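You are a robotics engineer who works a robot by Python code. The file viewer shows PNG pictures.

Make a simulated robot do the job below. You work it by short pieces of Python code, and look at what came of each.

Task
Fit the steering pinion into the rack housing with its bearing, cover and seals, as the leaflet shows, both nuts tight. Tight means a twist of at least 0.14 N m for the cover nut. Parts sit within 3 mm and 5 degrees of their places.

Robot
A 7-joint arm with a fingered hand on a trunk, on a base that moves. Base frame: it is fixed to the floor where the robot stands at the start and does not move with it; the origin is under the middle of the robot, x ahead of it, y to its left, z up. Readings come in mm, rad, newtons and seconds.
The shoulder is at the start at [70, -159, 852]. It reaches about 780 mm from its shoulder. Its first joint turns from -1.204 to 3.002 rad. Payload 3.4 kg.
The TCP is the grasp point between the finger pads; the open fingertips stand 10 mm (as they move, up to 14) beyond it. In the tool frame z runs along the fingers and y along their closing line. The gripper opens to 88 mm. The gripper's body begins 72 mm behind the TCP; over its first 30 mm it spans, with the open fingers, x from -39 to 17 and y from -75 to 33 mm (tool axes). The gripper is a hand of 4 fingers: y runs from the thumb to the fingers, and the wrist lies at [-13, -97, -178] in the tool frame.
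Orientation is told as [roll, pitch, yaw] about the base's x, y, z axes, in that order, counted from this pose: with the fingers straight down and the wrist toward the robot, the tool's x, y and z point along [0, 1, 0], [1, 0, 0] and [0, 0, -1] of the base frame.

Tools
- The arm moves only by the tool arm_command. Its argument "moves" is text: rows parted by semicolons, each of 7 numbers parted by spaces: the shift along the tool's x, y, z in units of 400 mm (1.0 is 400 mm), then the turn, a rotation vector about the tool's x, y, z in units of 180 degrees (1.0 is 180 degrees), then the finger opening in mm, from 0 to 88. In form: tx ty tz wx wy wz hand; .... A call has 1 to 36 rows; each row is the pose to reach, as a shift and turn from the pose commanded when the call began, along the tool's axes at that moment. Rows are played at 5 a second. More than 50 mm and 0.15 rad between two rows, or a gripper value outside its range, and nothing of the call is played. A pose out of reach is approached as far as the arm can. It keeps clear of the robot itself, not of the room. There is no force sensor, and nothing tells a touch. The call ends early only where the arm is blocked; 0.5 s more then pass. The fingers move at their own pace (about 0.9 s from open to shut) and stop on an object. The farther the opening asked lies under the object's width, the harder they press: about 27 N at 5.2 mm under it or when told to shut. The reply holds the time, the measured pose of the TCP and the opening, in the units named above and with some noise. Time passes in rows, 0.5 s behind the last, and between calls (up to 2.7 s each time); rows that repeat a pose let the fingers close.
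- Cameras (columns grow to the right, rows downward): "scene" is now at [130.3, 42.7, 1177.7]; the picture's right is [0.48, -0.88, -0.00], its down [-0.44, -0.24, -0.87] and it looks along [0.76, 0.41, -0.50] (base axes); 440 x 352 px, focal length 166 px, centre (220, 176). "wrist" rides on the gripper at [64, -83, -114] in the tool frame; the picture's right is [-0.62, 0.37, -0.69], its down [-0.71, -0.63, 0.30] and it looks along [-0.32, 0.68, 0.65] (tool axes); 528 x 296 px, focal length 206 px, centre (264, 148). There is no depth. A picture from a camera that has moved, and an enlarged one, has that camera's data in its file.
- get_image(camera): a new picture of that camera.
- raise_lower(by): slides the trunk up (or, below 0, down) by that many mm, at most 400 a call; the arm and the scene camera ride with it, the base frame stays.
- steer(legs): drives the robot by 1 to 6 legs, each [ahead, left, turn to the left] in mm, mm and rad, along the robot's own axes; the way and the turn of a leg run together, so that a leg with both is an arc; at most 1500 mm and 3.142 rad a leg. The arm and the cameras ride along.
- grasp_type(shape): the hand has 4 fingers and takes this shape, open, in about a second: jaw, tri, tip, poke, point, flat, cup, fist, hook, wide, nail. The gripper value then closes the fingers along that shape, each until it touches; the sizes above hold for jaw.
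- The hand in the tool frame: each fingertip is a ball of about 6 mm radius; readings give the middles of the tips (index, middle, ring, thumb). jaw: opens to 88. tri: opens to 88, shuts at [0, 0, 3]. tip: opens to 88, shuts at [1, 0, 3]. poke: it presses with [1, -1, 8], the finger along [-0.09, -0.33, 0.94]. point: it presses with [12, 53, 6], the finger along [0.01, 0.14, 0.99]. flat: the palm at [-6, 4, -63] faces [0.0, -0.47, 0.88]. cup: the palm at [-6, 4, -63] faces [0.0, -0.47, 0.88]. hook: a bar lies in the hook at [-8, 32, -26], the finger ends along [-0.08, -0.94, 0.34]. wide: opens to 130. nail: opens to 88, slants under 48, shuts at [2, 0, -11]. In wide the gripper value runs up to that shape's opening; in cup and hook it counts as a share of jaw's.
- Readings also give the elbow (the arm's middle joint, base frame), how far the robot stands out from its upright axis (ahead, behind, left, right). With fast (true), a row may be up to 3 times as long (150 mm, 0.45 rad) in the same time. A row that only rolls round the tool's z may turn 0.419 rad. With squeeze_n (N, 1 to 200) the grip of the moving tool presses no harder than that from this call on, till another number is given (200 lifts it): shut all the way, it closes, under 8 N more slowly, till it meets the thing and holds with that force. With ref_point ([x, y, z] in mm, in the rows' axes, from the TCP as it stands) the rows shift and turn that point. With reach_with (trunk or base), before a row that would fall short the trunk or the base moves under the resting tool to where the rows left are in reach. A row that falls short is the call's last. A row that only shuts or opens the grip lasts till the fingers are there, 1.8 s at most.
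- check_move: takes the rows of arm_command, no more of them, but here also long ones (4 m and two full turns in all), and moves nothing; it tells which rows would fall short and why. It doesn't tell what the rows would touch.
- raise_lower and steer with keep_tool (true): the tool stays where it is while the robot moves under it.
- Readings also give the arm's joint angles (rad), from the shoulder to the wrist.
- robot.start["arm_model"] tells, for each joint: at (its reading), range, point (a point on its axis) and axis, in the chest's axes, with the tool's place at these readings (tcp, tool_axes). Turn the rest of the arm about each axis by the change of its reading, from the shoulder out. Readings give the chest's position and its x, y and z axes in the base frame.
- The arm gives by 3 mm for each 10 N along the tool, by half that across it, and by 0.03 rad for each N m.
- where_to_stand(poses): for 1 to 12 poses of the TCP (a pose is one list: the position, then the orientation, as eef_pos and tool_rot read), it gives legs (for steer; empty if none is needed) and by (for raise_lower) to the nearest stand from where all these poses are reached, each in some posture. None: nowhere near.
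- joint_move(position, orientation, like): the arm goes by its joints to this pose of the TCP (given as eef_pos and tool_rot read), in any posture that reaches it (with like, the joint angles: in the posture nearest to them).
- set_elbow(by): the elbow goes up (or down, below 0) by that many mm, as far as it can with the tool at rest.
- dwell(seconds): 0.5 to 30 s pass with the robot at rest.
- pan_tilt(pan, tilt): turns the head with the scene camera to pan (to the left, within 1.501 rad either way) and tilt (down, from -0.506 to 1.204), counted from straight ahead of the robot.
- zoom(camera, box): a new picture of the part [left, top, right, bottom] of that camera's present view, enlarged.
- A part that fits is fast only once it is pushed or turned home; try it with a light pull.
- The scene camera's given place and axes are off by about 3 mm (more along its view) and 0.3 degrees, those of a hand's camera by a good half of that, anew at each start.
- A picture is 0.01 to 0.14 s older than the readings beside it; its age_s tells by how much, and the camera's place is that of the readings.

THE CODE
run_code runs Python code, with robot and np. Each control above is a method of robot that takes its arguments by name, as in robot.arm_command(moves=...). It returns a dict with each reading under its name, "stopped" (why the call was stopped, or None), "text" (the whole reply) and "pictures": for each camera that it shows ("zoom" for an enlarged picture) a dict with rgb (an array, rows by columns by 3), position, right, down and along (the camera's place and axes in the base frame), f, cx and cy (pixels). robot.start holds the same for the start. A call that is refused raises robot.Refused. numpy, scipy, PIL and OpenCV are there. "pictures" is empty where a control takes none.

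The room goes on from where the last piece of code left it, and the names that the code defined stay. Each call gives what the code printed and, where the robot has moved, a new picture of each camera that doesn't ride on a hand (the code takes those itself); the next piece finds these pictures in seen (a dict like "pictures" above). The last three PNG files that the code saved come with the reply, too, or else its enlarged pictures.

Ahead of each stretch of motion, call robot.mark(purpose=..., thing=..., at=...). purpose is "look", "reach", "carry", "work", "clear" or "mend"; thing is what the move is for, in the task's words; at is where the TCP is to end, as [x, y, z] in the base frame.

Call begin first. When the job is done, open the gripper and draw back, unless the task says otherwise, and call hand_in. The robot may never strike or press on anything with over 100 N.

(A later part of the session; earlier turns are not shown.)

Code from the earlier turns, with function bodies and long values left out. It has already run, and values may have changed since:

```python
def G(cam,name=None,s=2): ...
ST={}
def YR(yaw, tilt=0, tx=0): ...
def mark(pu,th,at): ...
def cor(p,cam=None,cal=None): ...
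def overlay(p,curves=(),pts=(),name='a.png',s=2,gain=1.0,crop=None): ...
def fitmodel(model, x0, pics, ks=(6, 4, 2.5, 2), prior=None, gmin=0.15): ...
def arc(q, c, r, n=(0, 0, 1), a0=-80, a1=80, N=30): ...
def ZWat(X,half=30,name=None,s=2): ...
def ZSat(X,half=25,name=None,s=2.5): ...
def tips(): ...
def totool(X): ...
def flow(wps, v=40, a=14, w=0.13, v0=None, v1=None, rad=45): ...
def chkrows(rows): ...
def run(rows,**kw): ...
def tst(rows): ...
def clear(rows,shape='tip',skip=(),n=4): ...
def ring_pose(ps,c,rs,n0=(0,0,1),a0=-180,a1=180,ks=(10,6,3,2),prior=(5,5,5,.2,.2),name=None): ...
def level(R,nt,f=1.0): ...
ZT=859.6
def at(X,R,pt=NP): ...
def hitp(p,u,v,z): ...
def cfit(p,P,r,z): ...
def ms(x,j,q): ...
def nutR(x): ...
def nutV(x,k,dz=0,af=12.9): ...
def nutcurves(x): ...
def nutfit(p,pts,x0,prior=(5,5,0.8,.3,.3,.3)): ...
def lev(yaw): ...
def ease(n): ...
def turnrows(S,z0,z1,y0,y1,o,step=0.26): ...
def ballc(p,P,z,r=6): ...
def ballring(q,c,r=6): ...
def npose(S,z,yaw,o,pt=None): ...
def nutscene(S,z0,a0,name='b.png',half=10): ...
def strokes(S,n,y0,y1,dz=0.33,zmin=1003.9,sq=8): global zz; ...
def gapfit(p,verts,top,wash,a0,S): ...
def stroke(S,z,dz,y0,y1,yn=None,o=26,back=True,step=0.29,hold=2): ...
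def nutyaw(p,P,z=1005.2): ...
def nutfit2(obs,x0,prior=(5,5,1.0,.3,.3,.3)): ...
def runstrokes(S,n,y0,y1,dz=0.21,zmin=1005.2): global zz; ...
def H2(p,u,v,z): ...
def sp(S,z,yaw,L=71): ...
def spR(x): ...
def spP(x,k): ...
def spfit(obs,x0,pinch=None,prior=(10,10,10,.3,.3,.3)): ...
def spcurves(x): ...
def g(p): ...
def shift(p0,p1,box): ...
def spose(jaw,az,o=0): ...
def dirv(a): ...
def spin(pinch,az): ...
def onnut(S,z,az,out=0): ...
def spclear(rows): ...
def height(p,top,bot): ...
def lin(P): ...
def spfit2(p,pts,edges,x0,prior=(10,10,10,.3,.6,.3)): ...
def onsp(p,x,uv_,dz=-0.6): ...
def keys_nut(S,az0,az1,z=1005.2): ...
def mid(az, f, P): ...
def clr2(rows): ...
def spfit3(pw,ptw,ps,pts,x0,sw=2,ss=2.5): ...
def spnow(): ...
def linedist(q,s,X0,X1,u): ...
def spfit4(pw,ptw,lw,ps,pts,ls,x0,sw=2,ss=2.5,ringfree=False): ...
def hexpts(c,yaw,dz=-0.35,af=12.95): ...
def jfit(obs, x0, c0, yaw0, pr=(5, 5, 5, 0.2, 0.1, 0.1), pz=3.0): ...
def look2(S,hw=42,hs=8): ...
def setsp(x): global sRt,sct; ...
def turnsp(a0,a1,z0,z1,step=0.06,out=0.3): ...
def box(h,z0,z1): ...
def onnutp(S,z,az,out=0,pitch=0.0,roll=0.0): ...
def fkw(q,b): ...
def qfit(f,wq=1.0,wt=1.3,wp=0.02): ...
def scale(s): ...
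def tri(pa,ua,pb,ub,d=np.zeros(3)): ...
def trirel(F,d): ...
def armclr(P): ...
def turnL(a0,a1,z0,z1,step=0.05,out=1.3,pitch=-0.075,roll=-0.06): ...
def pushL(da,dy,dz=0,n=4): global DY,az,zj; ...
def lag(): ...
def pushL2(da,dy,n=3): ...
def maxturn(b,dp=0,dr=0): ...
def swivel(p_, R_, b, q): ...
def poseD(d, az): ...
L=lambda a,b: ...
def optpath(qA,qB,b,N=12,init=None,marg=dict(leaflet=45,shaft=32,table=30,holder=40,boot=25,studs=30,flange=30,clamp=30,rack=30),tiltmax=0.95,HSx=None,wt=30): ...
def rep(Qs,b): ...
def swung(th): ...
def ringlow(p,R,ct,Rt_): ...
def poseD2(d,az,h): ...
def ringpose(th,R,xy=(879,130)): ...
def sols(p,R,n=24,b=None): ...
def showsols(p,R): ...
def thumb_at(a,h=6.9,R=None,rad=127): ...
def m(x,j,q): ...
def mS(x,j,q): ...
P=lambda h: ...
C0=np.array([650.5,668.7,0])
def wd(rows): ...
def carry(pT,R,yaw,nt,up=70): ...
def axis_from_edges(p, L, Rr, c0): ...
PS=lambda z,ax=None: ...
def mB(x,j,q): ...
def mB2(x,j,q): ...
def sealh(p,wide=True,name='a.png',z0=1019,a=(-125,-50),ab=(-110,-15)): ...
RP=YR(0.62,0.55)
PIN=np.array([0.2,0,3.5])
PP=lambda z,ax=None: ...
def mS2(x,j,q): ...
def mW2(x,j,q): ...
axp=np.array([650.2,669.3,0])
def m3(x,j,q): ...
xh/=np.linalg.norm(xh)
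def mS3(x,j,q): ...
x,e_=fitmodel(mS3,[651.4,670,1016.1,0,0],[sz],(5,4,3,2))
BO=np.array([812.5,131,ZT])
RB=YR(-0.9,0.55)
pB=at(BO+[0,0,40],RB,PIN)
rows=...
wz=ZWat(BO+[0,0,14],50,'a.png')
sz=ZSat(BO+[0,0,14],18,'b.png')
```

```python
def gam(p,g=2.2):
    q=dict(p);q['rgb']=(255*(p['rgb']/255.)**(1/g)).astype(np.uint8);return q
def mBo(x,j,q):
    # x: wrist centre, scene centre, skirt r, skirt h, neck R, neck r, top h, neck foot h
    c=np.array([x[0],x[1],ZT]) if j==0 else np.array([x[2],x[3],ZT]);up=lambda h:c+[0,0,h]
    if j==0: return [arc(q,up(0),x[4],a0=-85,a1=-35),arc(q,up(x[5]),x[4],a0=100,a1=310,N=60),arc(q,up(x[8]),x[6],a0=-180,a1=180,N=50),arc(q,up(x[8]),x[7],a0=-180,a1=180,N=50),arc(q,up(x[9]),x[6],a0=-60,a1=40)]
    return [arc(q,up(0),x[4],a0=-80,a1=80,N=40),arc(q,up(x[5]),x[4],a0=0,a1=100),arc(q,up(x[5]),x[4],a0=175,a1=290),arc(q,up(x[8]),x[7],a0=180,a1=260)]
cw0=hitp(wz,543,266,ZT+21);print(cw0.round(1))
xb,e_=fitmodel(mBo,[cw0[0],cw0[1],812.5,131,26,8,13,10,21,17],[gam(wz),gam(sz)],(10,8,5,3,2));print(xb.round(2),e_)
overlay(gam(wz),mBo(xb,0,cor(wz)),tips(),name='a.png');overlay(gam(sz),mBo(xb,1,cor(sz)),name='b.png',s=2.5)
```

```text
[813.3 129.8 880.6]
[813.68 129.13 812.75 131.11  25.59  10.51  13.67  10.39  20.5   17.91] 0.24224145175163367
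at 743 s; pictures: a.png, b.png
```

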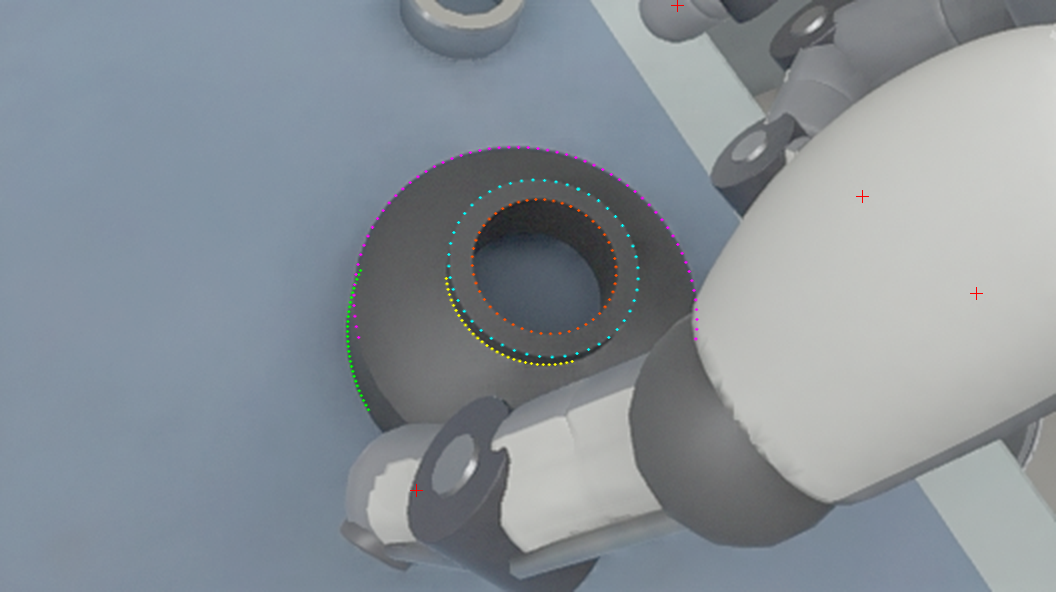

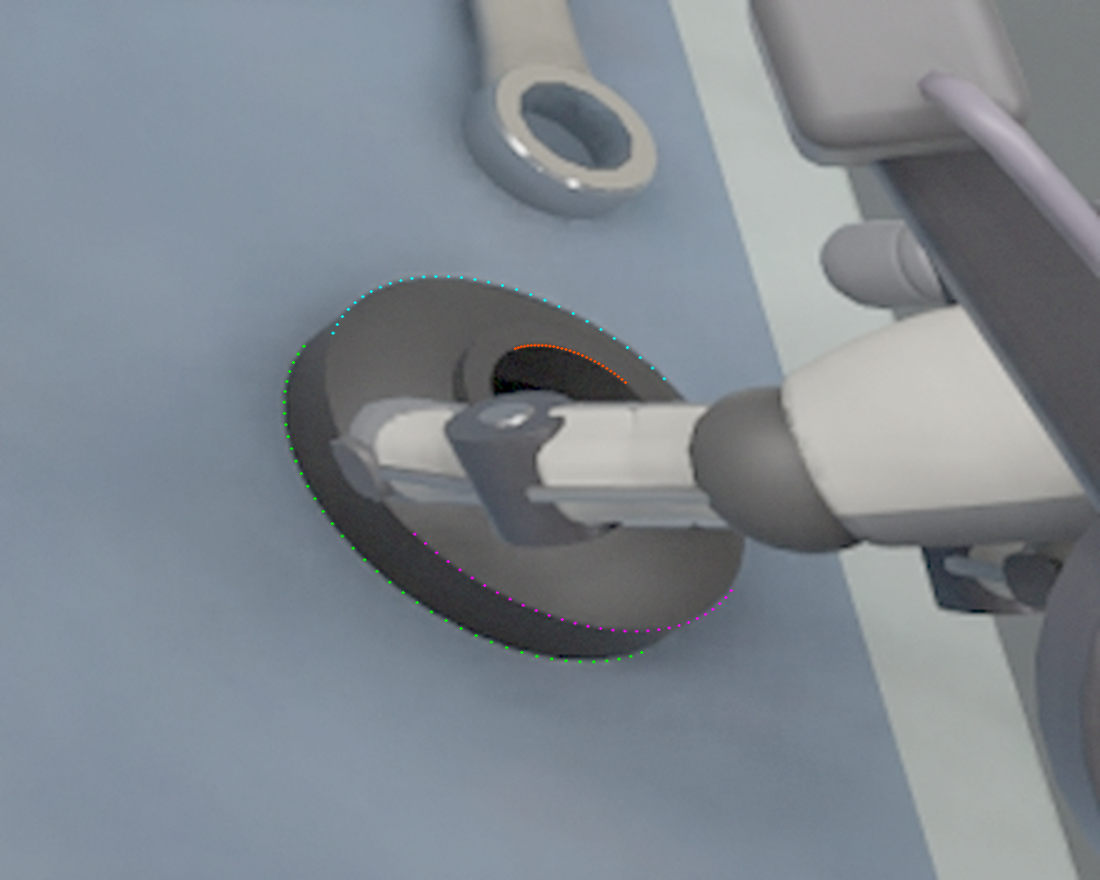

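```python
cB=np.array([813.4,129.4,ZT]);PIN=np.array([0.2,0,3.2])
P=lambda h:at(cB+[0,0,h],RB,PIN)
rows=[(P(31),RB,66),(P(20),RB,64),(P(12),RB,63),(P(8),RB,63),(P(7.0),RB,63)]+[(P(7.0),RB,0)]*4
up=[(P(11),RB,0),(P(20),RB,0),(P(32),RB,0)]
ok=chkrows(rows+up);print(clear(rows[:5],'tip',n=3,skip=('boot',)))
if ok:
    r=run(rows,squeeze_n=6)
    wz=ZWat(cB+[0,0,14],50,'a.png')
```

```text
12 every row is in reach
[(1.6, 'table', 'itip', 4), (285.3, 'holder', 'cam', 4), (314.4, 'leaflet', 'cam', 4)]
t 746.3 stop None eef [810.6, 127.9, 869.4] [0.55, -0.002, -0.897] cam-derived [812.4 126.7 870.6] [ 0.5496 -0.002  -0.8974] 
 cmd [812.  128.3 869.2] [ 0.55  0.   -0.9 ] w 44.8 [[-0.4, 27.5, 3.3], [-7.6, -3.2, -45.9], [-21.5, -5.9, -51.1], [0.1, -31.4, 2.1]] 
 q [0.744, 2.463, 1.391, 2.293, -0.026, 0.504, -0.124] elbow [498.1, 94.6, 1254.2] chest z 1106.5
at 746 s; pictures: scene, a.png
```

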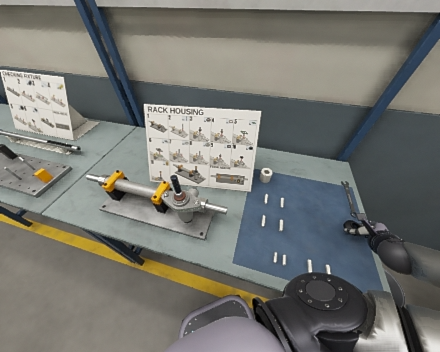

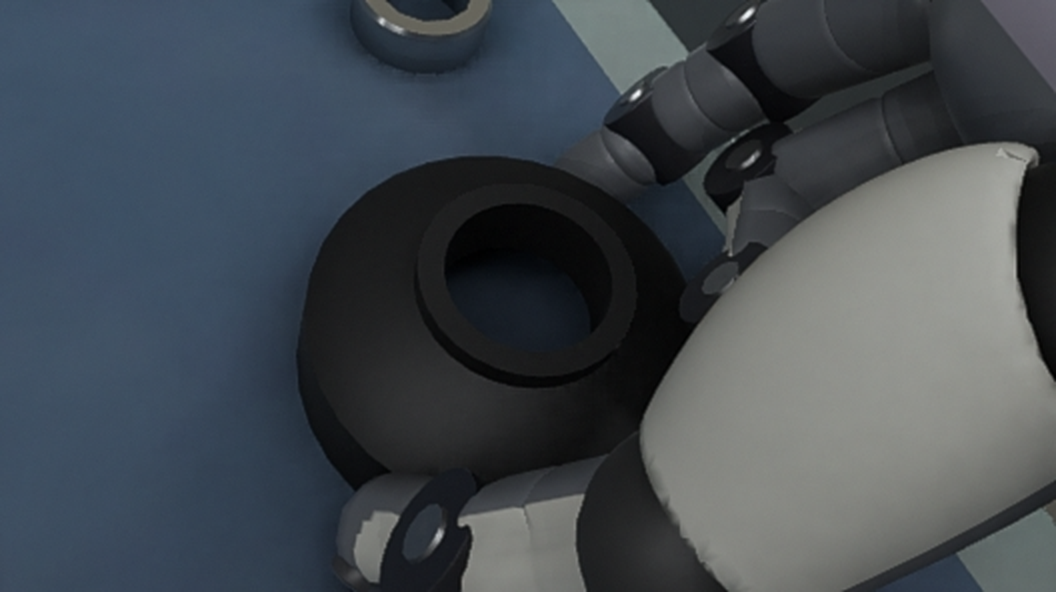

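```python
mark('carry','dust boot',P(32))
r=run(up,squeeze_n=6)
wz=ZWat(cB+[0,0,39],50)
BRS=[(13.6,0,-180,180),(10.33,0,-180,180),(25.55,-10.0,120,300),(25.55,-20.5,-85,-45),(13.6,-2.6,-60,40)]
cb,nb,e_=ring_pose([gam(wz)],cB+[0,0,45.5]-2*RB[:,1],BRS,name='a.png');print(cb.round(2),nb.round(3),e_)
bc_t=totool(cb);bn_t=nb@ST['R'];print(bc_t.round(2),bn_t.round(3))
yaw=0.62;RT=level(YR(yaw,0.55),bn_t);pT=at(np.array([650.5,668.6,0])+[0,0,1098+20.5+10],RT,bc_t)
rows=flow([(ST['p']+[20,60,60],level(YR(-0.75,0.55),bn_t),None),([860,330,1040],level(YR(-0.3,0.55),bn_t),None),([815,540,pT[2]-5],level(YR(0.25,0.55),bn_t),None),(pT+[45,-12,4],RT,None),(pT,RT,None)],v=40,a=12,w=0.13,rad=70)
dn=[(pT-[0,0,k],RT,0) for k in (20,40,60,80,100)]
print(len(rows),wd(rows),wd(dn),tst(rows+dn),clear([(p_,R_,50) for p_,R_,o in rows+dn],'tip',n=4,skip=('boot',)))
```

```text
t 747.4 stop None eef [813.5, 128.6, 893.7] [0.55, -0.002, -0.897] cam-derived [812.3 128.8 893.6] [ 0.5489 -0.0014 -0.8956] 
 cmd [812.  128.3 894.2] [ 0.55  0.   -0.9 ] w 44.8 [[-0.4, 27.5, 3.3], [-8.5, -2.4, -48.8], [-22.4, -3.8, -55.0], [0.1, -31.4, 2.1]] 
 q [0.682, 2.529, 1.47, 2.321, 0.038, 0.459, -0.134] elbow [493.3, 107.9, 1271.8] chest z 1106.5
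[813.36 130.72 904.39] [ 0.005 -0.007  1.   ] 0.2300451130167704
[ 7.56 -1.06 -7.29] [ 0.523  0.009 -0.852]
20 257 250 would fall short: row 2.. (row 2: joint 2 at its end (1 is at the shoulder); short by 12.0 mm and 0.017 rad; another posture of the arm reac [(7.1, 'shaft', 'mid', 24), (19.6, 'flange', 'ttip', 24), (23.1, 'studs', 'ring', 24), (35.8, 'table', 'ttip', 0)]
at 747 s; pictures: scene, a.png
```

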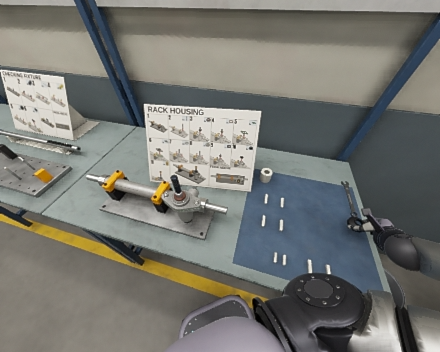

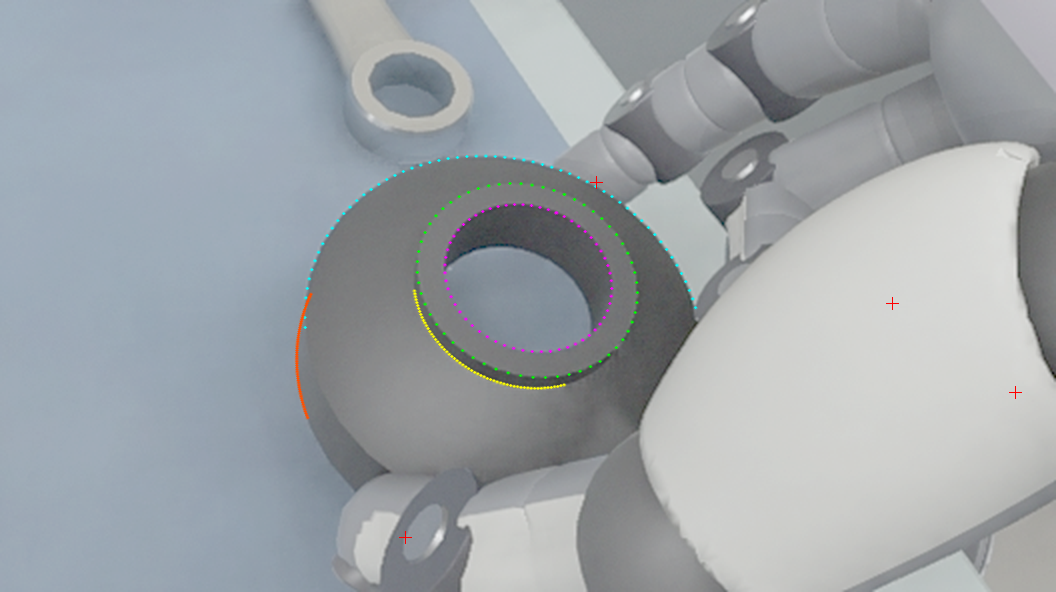

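```python
Lv=lambda y:level(YR(y,0.55),bn_t)
best=None
for nm,first in dict(a=[(ST['p']+[40,45,12],Lv(-0.85),None),([880,310,985],Lv(-0.45),None)],b=[(ST['p']+[25,60,15],Lv(-0.8),None),([865,310,985],Lv(-0.45),None)],c=[(ST['p']+[50,30,10],Lv(-0.9),None),([900,300,975],Lv(-0.55),None)]).items():
    rows=flow(first+[([815,540,pT[2]-12],Lv(0.25),None),(pT+[45,-12,4],RT,None),(pT,RT,None)],v=40,a=12,w=0.13,rad=70)
    t=tst(rows+dn);print(nm,len(rows),wd(rows),t,clear([(p_,R_,50) for p_,R_,o in rows],'tip',n=3,skip=('boot',)))
    if best is None and 'every row' in t: best=rows
```

```text
a 20 268 every row is in reach [(17.7, 'shaft', 'ttip', 18), (29.2, 'table', 'ttip', 0), (85.1, 'leaflet', 'itip', 10)]
b 20 257 every row is in reach [(17.7, 'shaft', 'ttip', 18), (29.6, 'table', 'ttip', 0), (88.8, 'leaflet', 'itip', 10)]
c 21 274 every row is in reach [(17.7, 'shaft', 'ttip', 19), (28.8, 'table', 'ttip', 0), (80.4, 'leaflet', 'itip', 11)]
at 747 s; pictures: scene
```

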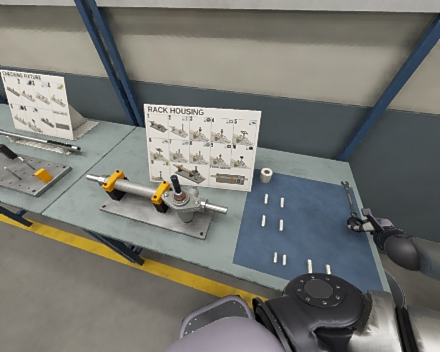

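```python
mark('carry','dust boot',pT)
r=run(best,squeeze_n=6)
wz=ZWat(C0+[0,0,1115],50,'a.png');sz=ZSat(C0+[0,0,1108],17,'b.png')
cb,nb,e_=ring_pose([gam(wz)],ST['p']+ST['R']@bc_t,BRS,name='c.png');print(cb.round(2),nb.round(3),e_,totool(cb).round(2))
```

```text
t 753.2 stop None eef [652.4, 667.1, 1115.9] [0.551, -0.012, 0.623] cam-derived [ 653.1  666.9 1115.6] [ 0.5509 -0.0122  0.623 ] 
 cmd [ 653.   667.1 1118.3] [ 0.55   -0.0087  0.62  ] w 43.8 [[-0.2, 26.2, 2.7], [-8.5, -2.4, -48.8], [-22.3, -3.4, -55.2], [1.0, -30.4, 3.0]] 
 q [1.597, 0.935, 2.136, 2.302, 1.356, 1.438, -1.517] elbow [757.4, 293.9, 1132.6] chest z 1110.8
[ 650.4   669.18 1128.54] [ 0.008 -0.003  1.   ] 0.2312736671081403 [ 8.03 -0.8  -7.05]
at 753 s; pictures: scene, a.png, b.png, c.png
```

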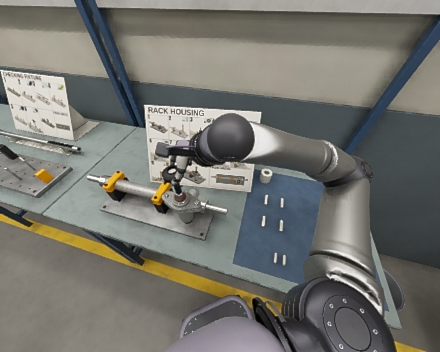

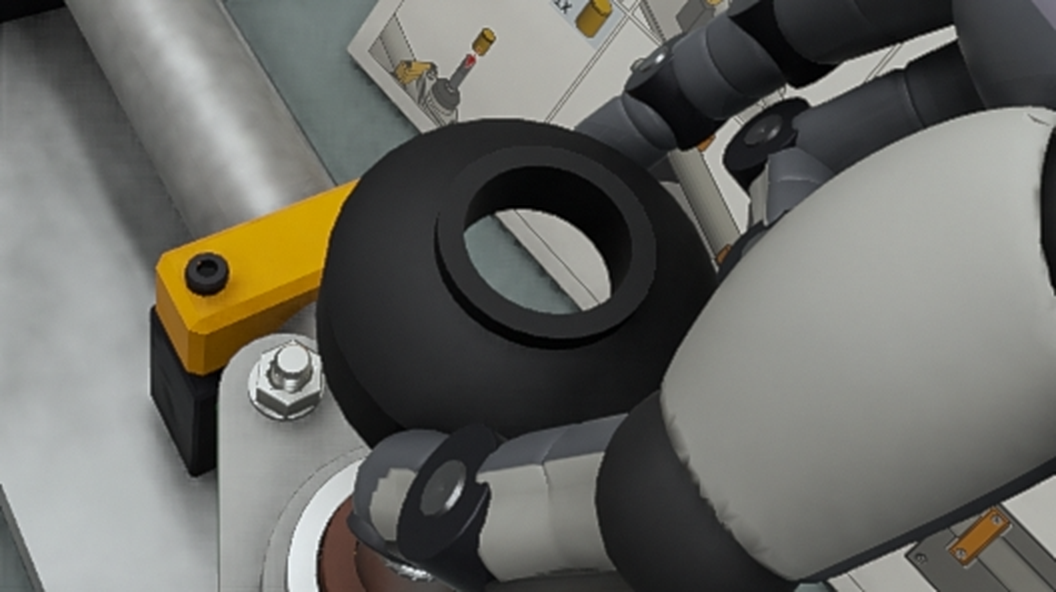

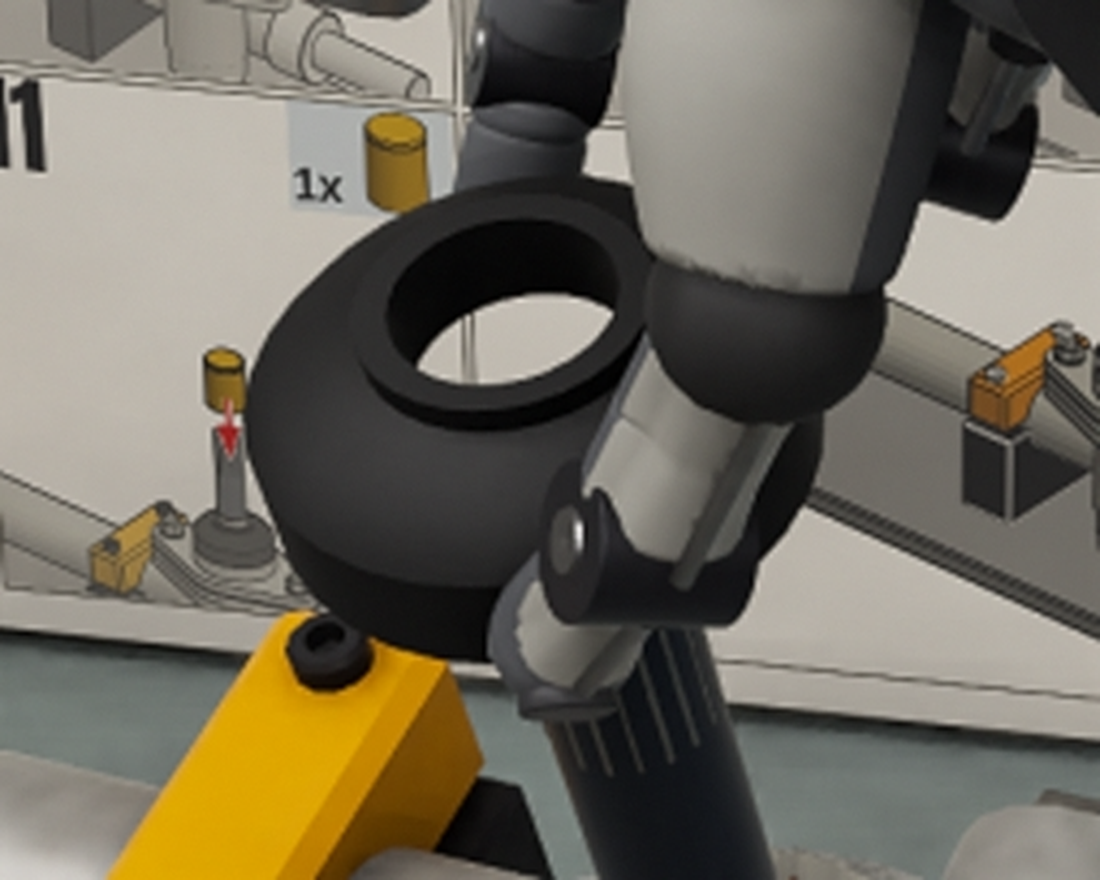

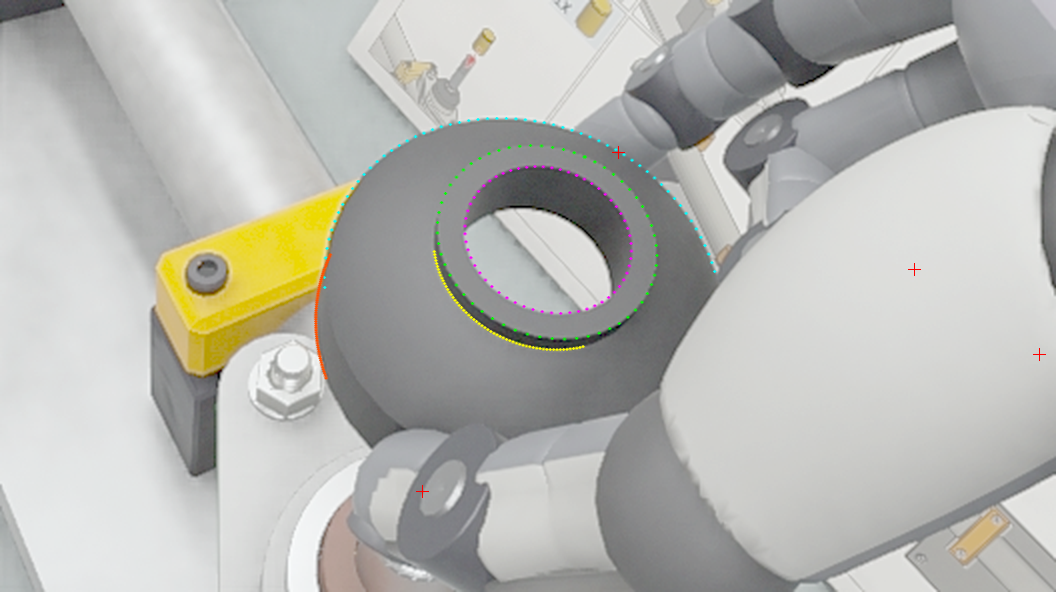

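```python
bc_t=totool(cb)
cs_,ns_,e_=ring_pose([gam(sz)],cb-[0,0,2.4],[(13.6,0,-150,60),(10.33,0,-180,180),(25.55,-10.0,-170,-10),(25.55,-20.5,-80,-10),(13.6,-2.6,-60,40)],prior=(5,5,0.3,.2,.2),name='c.png');print(cs_.round(2),ns_.round(3),e_)
ax,rr,nn=axis_from_edges(sz,[(548,730),(575,810),(596,872)],[(704,635),(740,760),(773,872)],C0+[0,0,1075]);print('scene axis',ax.round(2),rr.round(2),nn.round(2),'boot-axis across',((cs_-ax)[:2]@nn).round(2),'along',((cs_-[651.35,670,0])[:2]@[0.74,0.68]).round(2))
print(cfit(wz,[(287,580),(292,540),(310,500),(335,475),(360,461)],22,1012+2.4),cfit(wz,[(317,575),(322,540),(338,510),(352,497)],17,1012.5+2.4))
```

```text
[ 651.11  669.26 1126.12] [ 0.003 -0.001  1.   ] 0.23974861651672383
scene axis [650.42 668.79   0.  ] 8.57 [-0.68  0.74] boot-axis across -0.12 along -0.68
(array([ 649.68357575,  669.14397844, 1014.4       ]), np.float64(0.15)) (array([ 649.81007806,  668.68740375, 1014.9       ]), np.float64(0.09))
at 753 s; pictures: c.png
```

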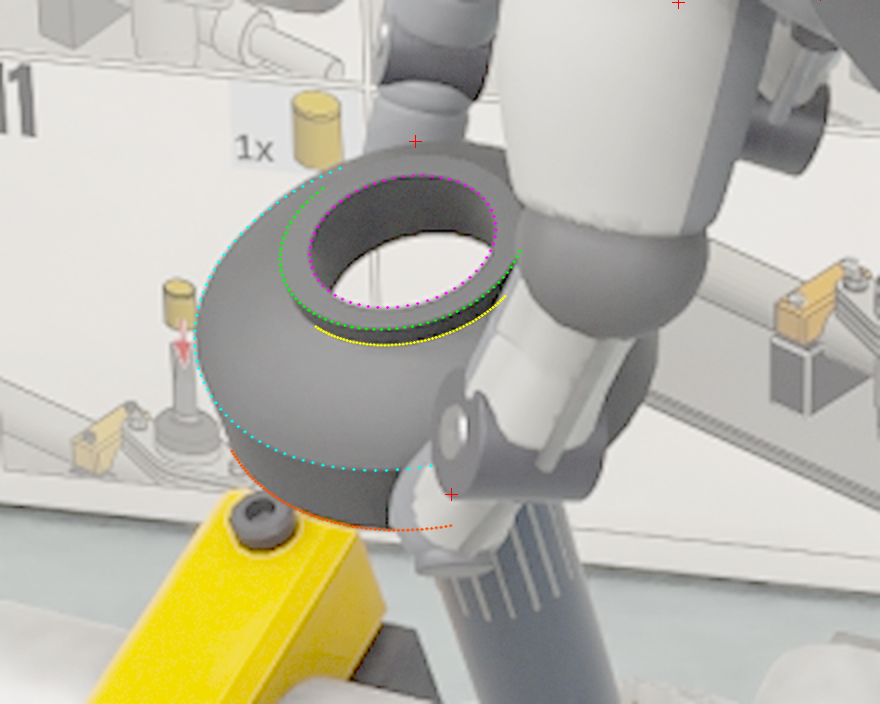

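```python
ax0=np.array([650.35,669.15,0])
PB=lambda z,ax=None:at((ax0 if ax is None else ax)+[0,0,z+20.5],RT,bc_t)   # z: height of the boot's underside
rows=[(PB(z),RT,0) for z in (1102,1094,1088,1083,1076,1066,1054,1042,1033,1029)]
mark('carry','dust boot',PB(1008))
r=run(rows,squeeze_n=6)
wz=ZWat(C0+[0,0,1038],50,'a.png');sz=ZSat(C0+[0,0,1030],17,'b.png')
cb,nb,e_=ring_pose([gam(wz)],ST['p']+ST['R']@bc_t,[(13.6,0,-110,110),(10.33,0,-100,100),(25.55,-10.0,195,300),(25.55,-20.5,-85,-45),(13.6,-2.6,-60,40)],name='c.png');print(cb.round(2),nb.round(3),e_,totool(cb).round(2))
```

```text
t 755.8 stop None eef [650.2, 667.6, 1037.5] [0.551, -0.011, 0.622] cam-derived [ 650.4  666.6 1039.7] [ 0.5496 -0.0114  0.6219] 
 cmd [ 652.9  667.1 1039.3] [ 0.55   -0.0087  0.62  ] w 44.9 [[-0.2, 26.2, 2.7], [-8.5, -2.4, -48.8], [-22.3, -3.4, -55.2], [-0.1, -31.1, 3.4]] 
 q [1.45, 1.018, 1.997, 2.433, 1.133, 1.295, -1.449] elbow [757.0, 271.3, 1101.5] chest z 1111.0
[ 650.41  668.37 1049.13] [-0.008 -0.013  1.   ] 0.23635783264017557 [ 7.27 -1.2  -7.08]
at 756 s; pictures: scene, a.png, b.png, c.png
```

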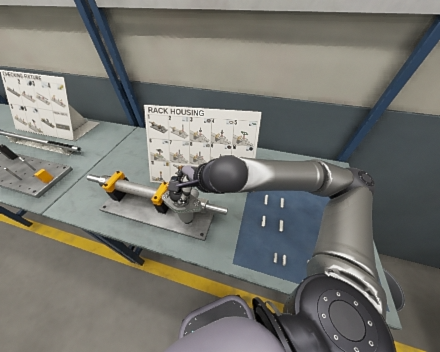

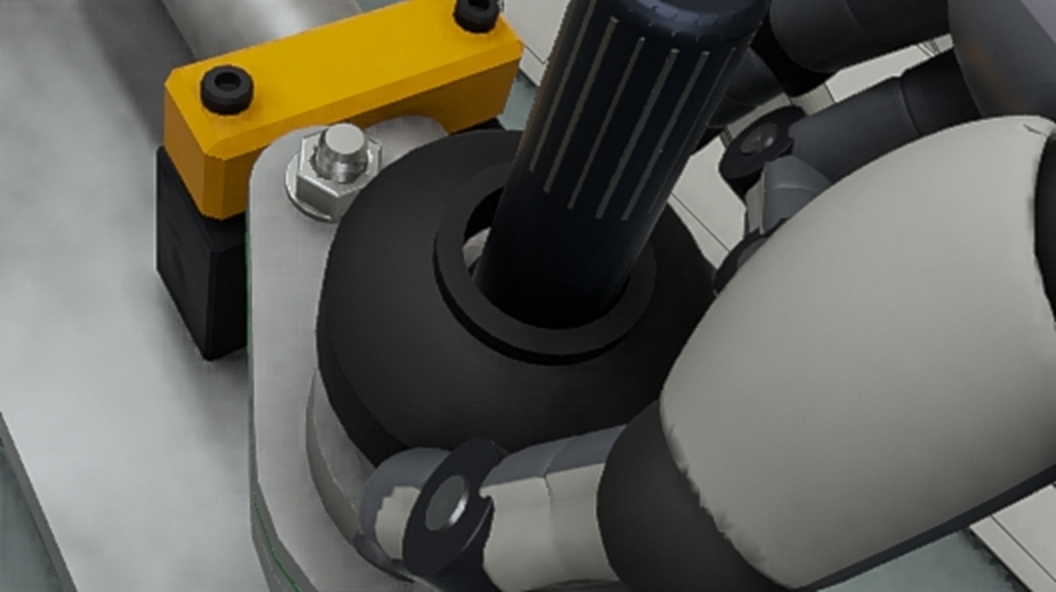

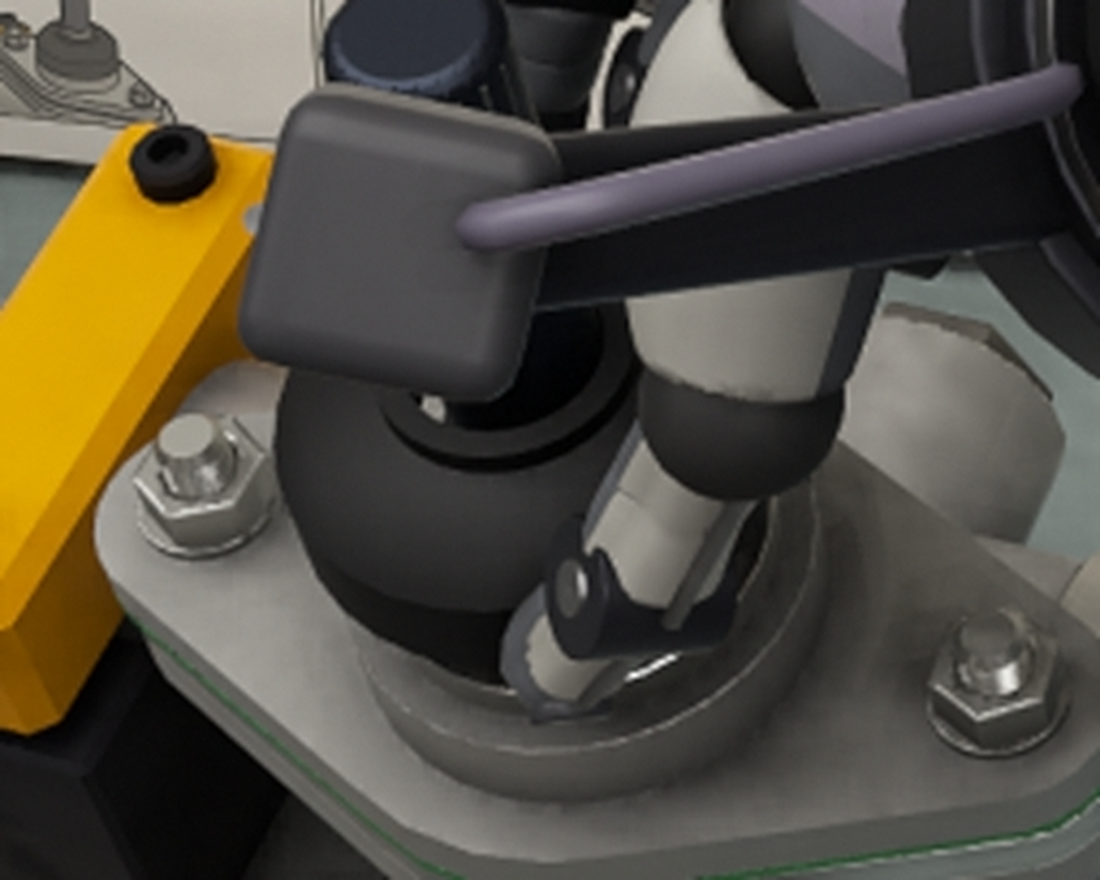

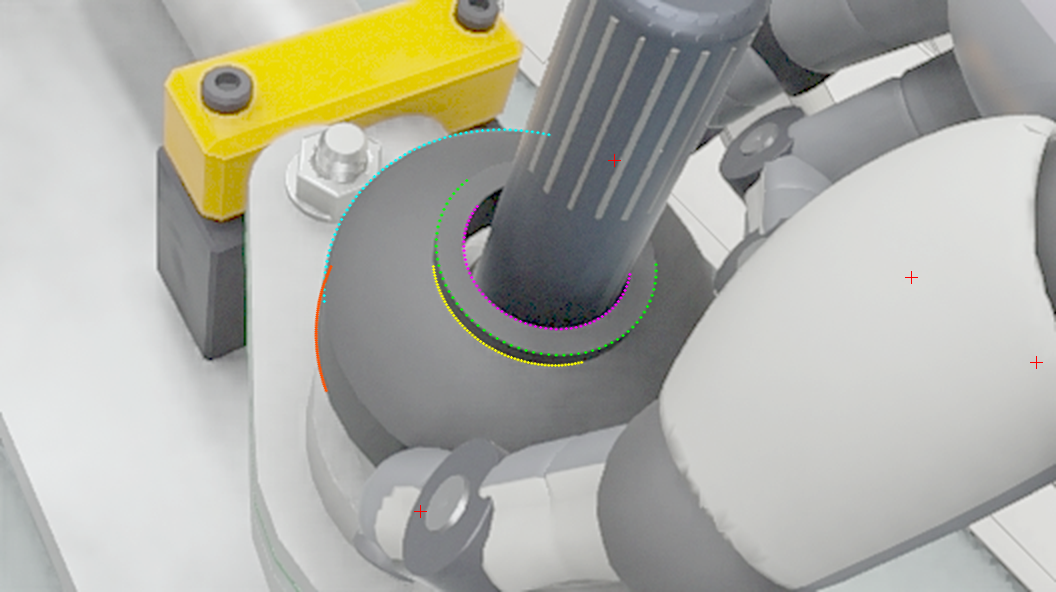

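```python
ax,rr,nn=axis_from_edges(wz,[(562,20),(521,140),(490,232),(476,275)],[(752,45),(700,140),(650,235),(620,290)],C0+[0,0,1070]);print('wrist axis',ax.round(2),rr.round(2),nn.round(2),'boot-axis across',((cb-ax)[:2]@nn).round(2))
def mL(x,j,q):
    c=np.array([x[0],x[1],1012.5]);return [arc(q,c-[0,0,5.5],26,a0=-70,a1=110),arc(q,c-[0,0,15],26,a0=-70,a1=70)]
xl,e_=fitmodel(mL,[651.35,670],[sz],(5,4,3,2));print('scene boss',xl.round(2),e_)
act=(np.array(ST['r']['eef_pos'])+ST['m'])/2-ST['p'];print('arm offset',act.round(2))
cs_,ns_,e_=ring_pose([gam(sz)],cb+act+[0.7,0.5,0],[(13.6,0,-80,100),(10.33,0,-70,100),(25.55,-10.0,-100,-10),(25.55,-20.5,-80,-10),(13.6,-2.6,-60,60)],prior=(5,5,0.3,.2,.2),name='c.png');print(cs_.round(2),ns_.round(3),e_,'boot-boss',(cs_[:2]-xl).round(2))
st=hitp(wz,345,138,1011-act[2]);print('left stud in wrist',st.round(2),'scene',hitp(sz,187,438,1011).round(2),'-> axis in cmd frame',(st[:2]+xl-hitp(sz,187,438,1011)[:2]).round(2))
print(cfit(wz,[(612,10),(640,30),(680,42),(720,38),(755,20)],7.6,1097.5-act[2]))
```

```text
wrist axis [651.35 667.68   0.  ] 8.7 [-0.65  0.76] boot-axis across 1.13
scene boss [650.96 669.91] 0.40253926029812265
arm offset [-2.6  -0.01 -0.71]
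[ 648.59  669.26 1048.44] [-0.008 -0.007  1.   ] 0.24147815753998608 boot-boss [-2.37 -0.65]
left stud in wrist [ 649.77  716.57 1011.71] scene [ 647.71  717.18 1011.  ] -> axis in cmd frame [653.02 669.3 ]
(array([ 649.65876228,  666.72696967, 1098.20536036]), np.float64(0.48))
at 756 s; pictures: c.png
```

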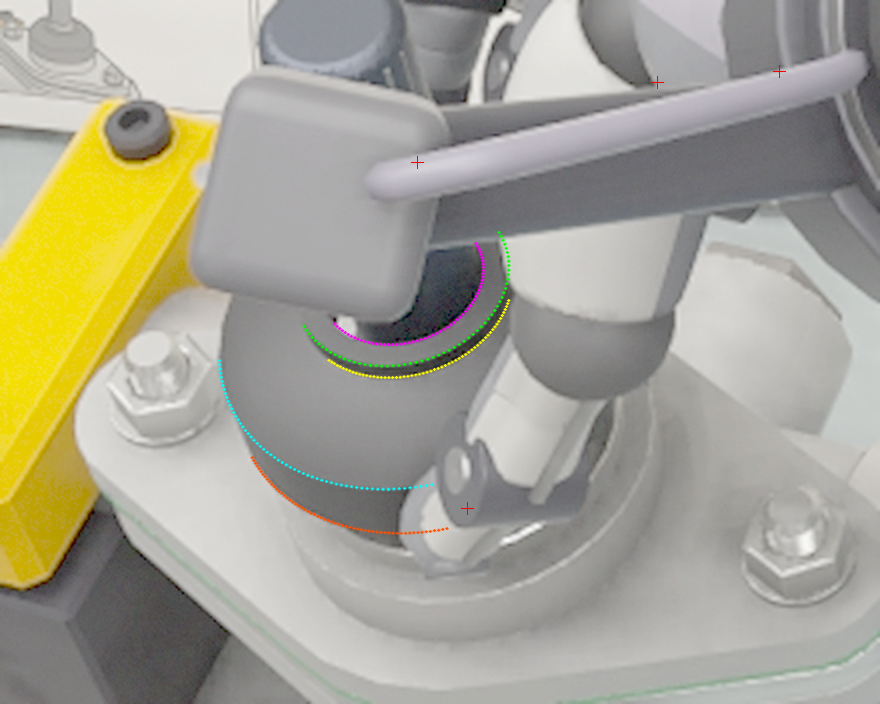

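```python
ax0=np.array([652.2,669.3,0])
rows=[(PB(z),RT,0) for z in (1028.5,1027,1024.5,1022,1019,1015,1012,1009.5,1007.5,1006.5)]
r=run(rows,squeeze_n=6)
wz=ZWat(C0+[0,0,1020],50,'a.png');sz=ZSat(C0+[0,0,1015],17,'b.png')
```

```text
t 758.4 stop None eef [653.5, 667.3, 1017.1] [0.552, -0.011, 0.623] cam-derived [ 653.   666.9 1018.7] [ 0.5527 -0.0101  0.6234] 
 cmd [ 654.8  667.2 1016.8] [ 0.55   -0.0087  0.62  ] w 40.9 [[-0.3, 24.0, 2.2], [-7.4, -1.8, -46.8], [-21.1, -5.4, -52.9], [1.3, -29.3, 1.7]] 
 q [1.388, 1.035, 1.977, 2.443, 1.063, 1.258, -1.452] elbow [753.3, 266.7, 1090.8] chest z 1110.5
at 759 s; pictures: scene, a.png, b.png
```

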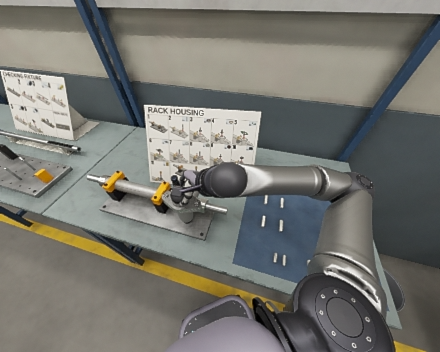

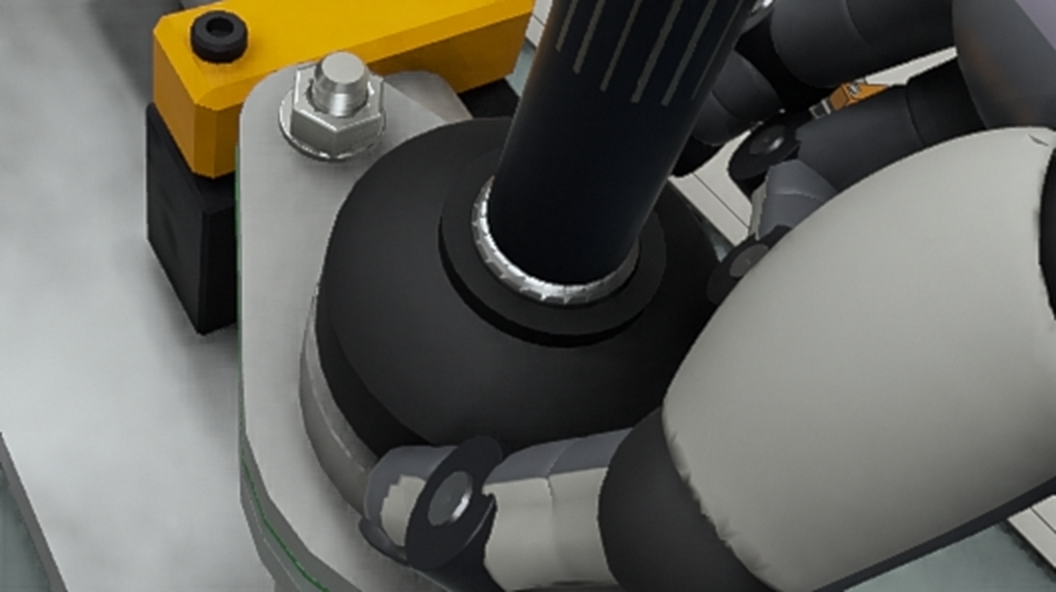

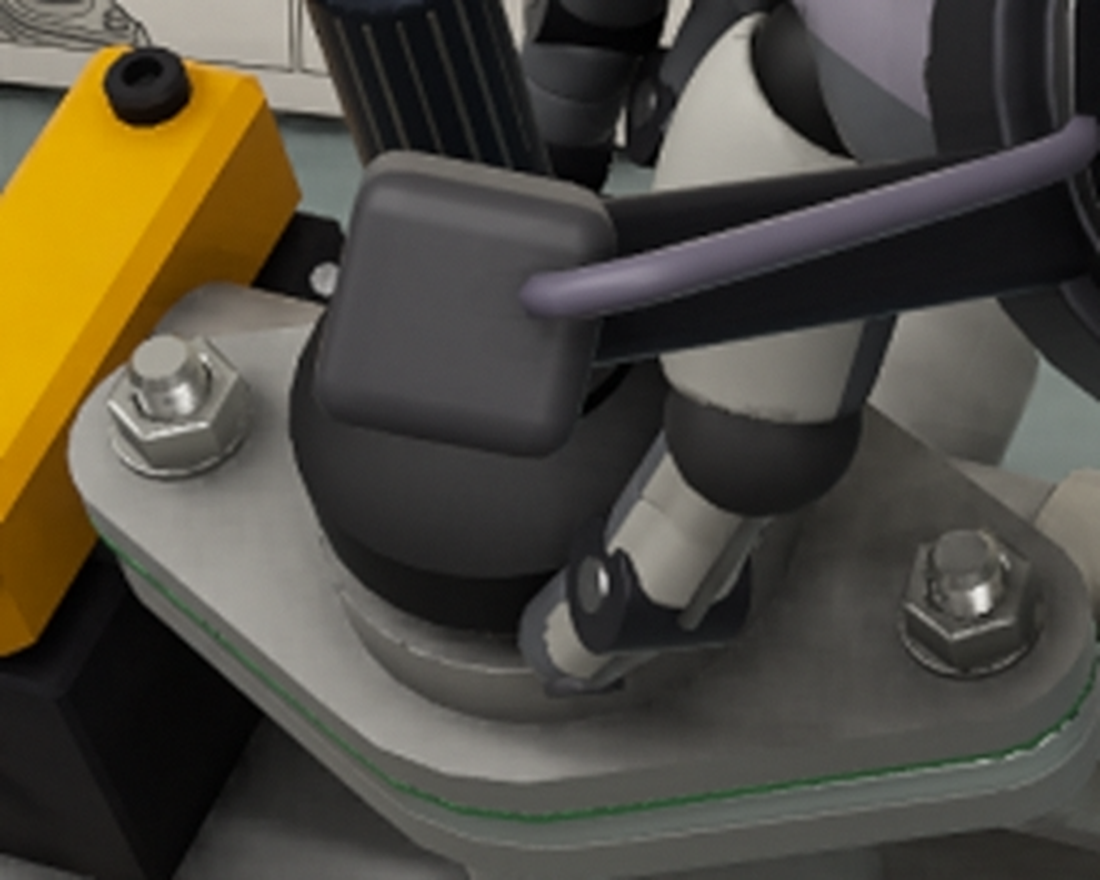

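```python
def mBs(x,j,q):
    c=np.array([x[0],x[1],0]);up=lambda h:c+[0,0,h]
    return [arc(q,up(1007),26,a0=-60,a1=-5),arc(q,up(997.5),26,a0=-60,a1=10),arc(q,up(x[2]),25.55,a0=-75,a1=-10),arc(q,up(x[2]+10.5),25.55,a0=-110,a1=0)]
xs_,e_=fitmodel(mBs,[651,670,1012],[gam(sz)],(6,4,3,2));print('boot underside',xs_.round(2),e_)
zb=xs_[2]
axp=np.array([652.0,669.3,0]);PIN=np.array([0.2,0,3.5])
rows=[(ST['p']+[0,0,1.5],RT,56),(ST['p']+[0,0,5],RT,58),(PP(zb+14),RP,56),(PP(zb+22),RP,42),(PP(zb+24),RP,27),(PP(zb+23),RP,23),(PP(zb+22.5),RP,23)]
print(tst(rows),clear(rows,'tip',n=3,skip=('boot',)))
mark('work','dust boot',PP(1026))
r=run(rows,squeeze_n=27)
wz=ZWat(C0+[0,0,1028],50,'a.png');sz=ZSat(C0+[0,0,1015],17,'b.png')
xs_,e_=fitmodel(mBs,xs_,[gam(sz)],(8,6,4,3,2));print('boot underside',xs_.round(2),e_);overlay(gam(sz),mBs(xs_,0,cor(sz)),name='c.png',s=2.5)
```

```text
boot underside [ 651.02  668.91 1015.45] 0.2616397275195328
every row is in reach [(0.4, 'shaft', 'ttip', 6), (19.5, 'flange', 'ttip', 0), (24.0, 'studs', 'ring', 0)]
t 764.1 stop None eef [651.5, 667.4, 1044.6] [0.553, -0.011, 0.62] cam-derived [ 651.5  666.2 1044.6] [ 0.5523 -0.0092  0.6205] 
 cmd [ 653.2  667.7 1046.8] [0.55 0.   0.62] w 32.7 [[-0.2, 20.7, 3.1], [-8.0, -2.2, -47.9], [-21.5, -5.5, -52.9], [-4.3, -18.4, 0.0]] 
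 q [1.463, 1.012, 2.009, 2.421, 1.155, 1.306, -1.456] elbow [753.8, 273.8, 1104.8] chest z 1109.7
boot underside [ 651.08  669.34 1019.19] 0.32017776933541175
at 764 s; pictures: scene, a.png, b.png, c.png
```

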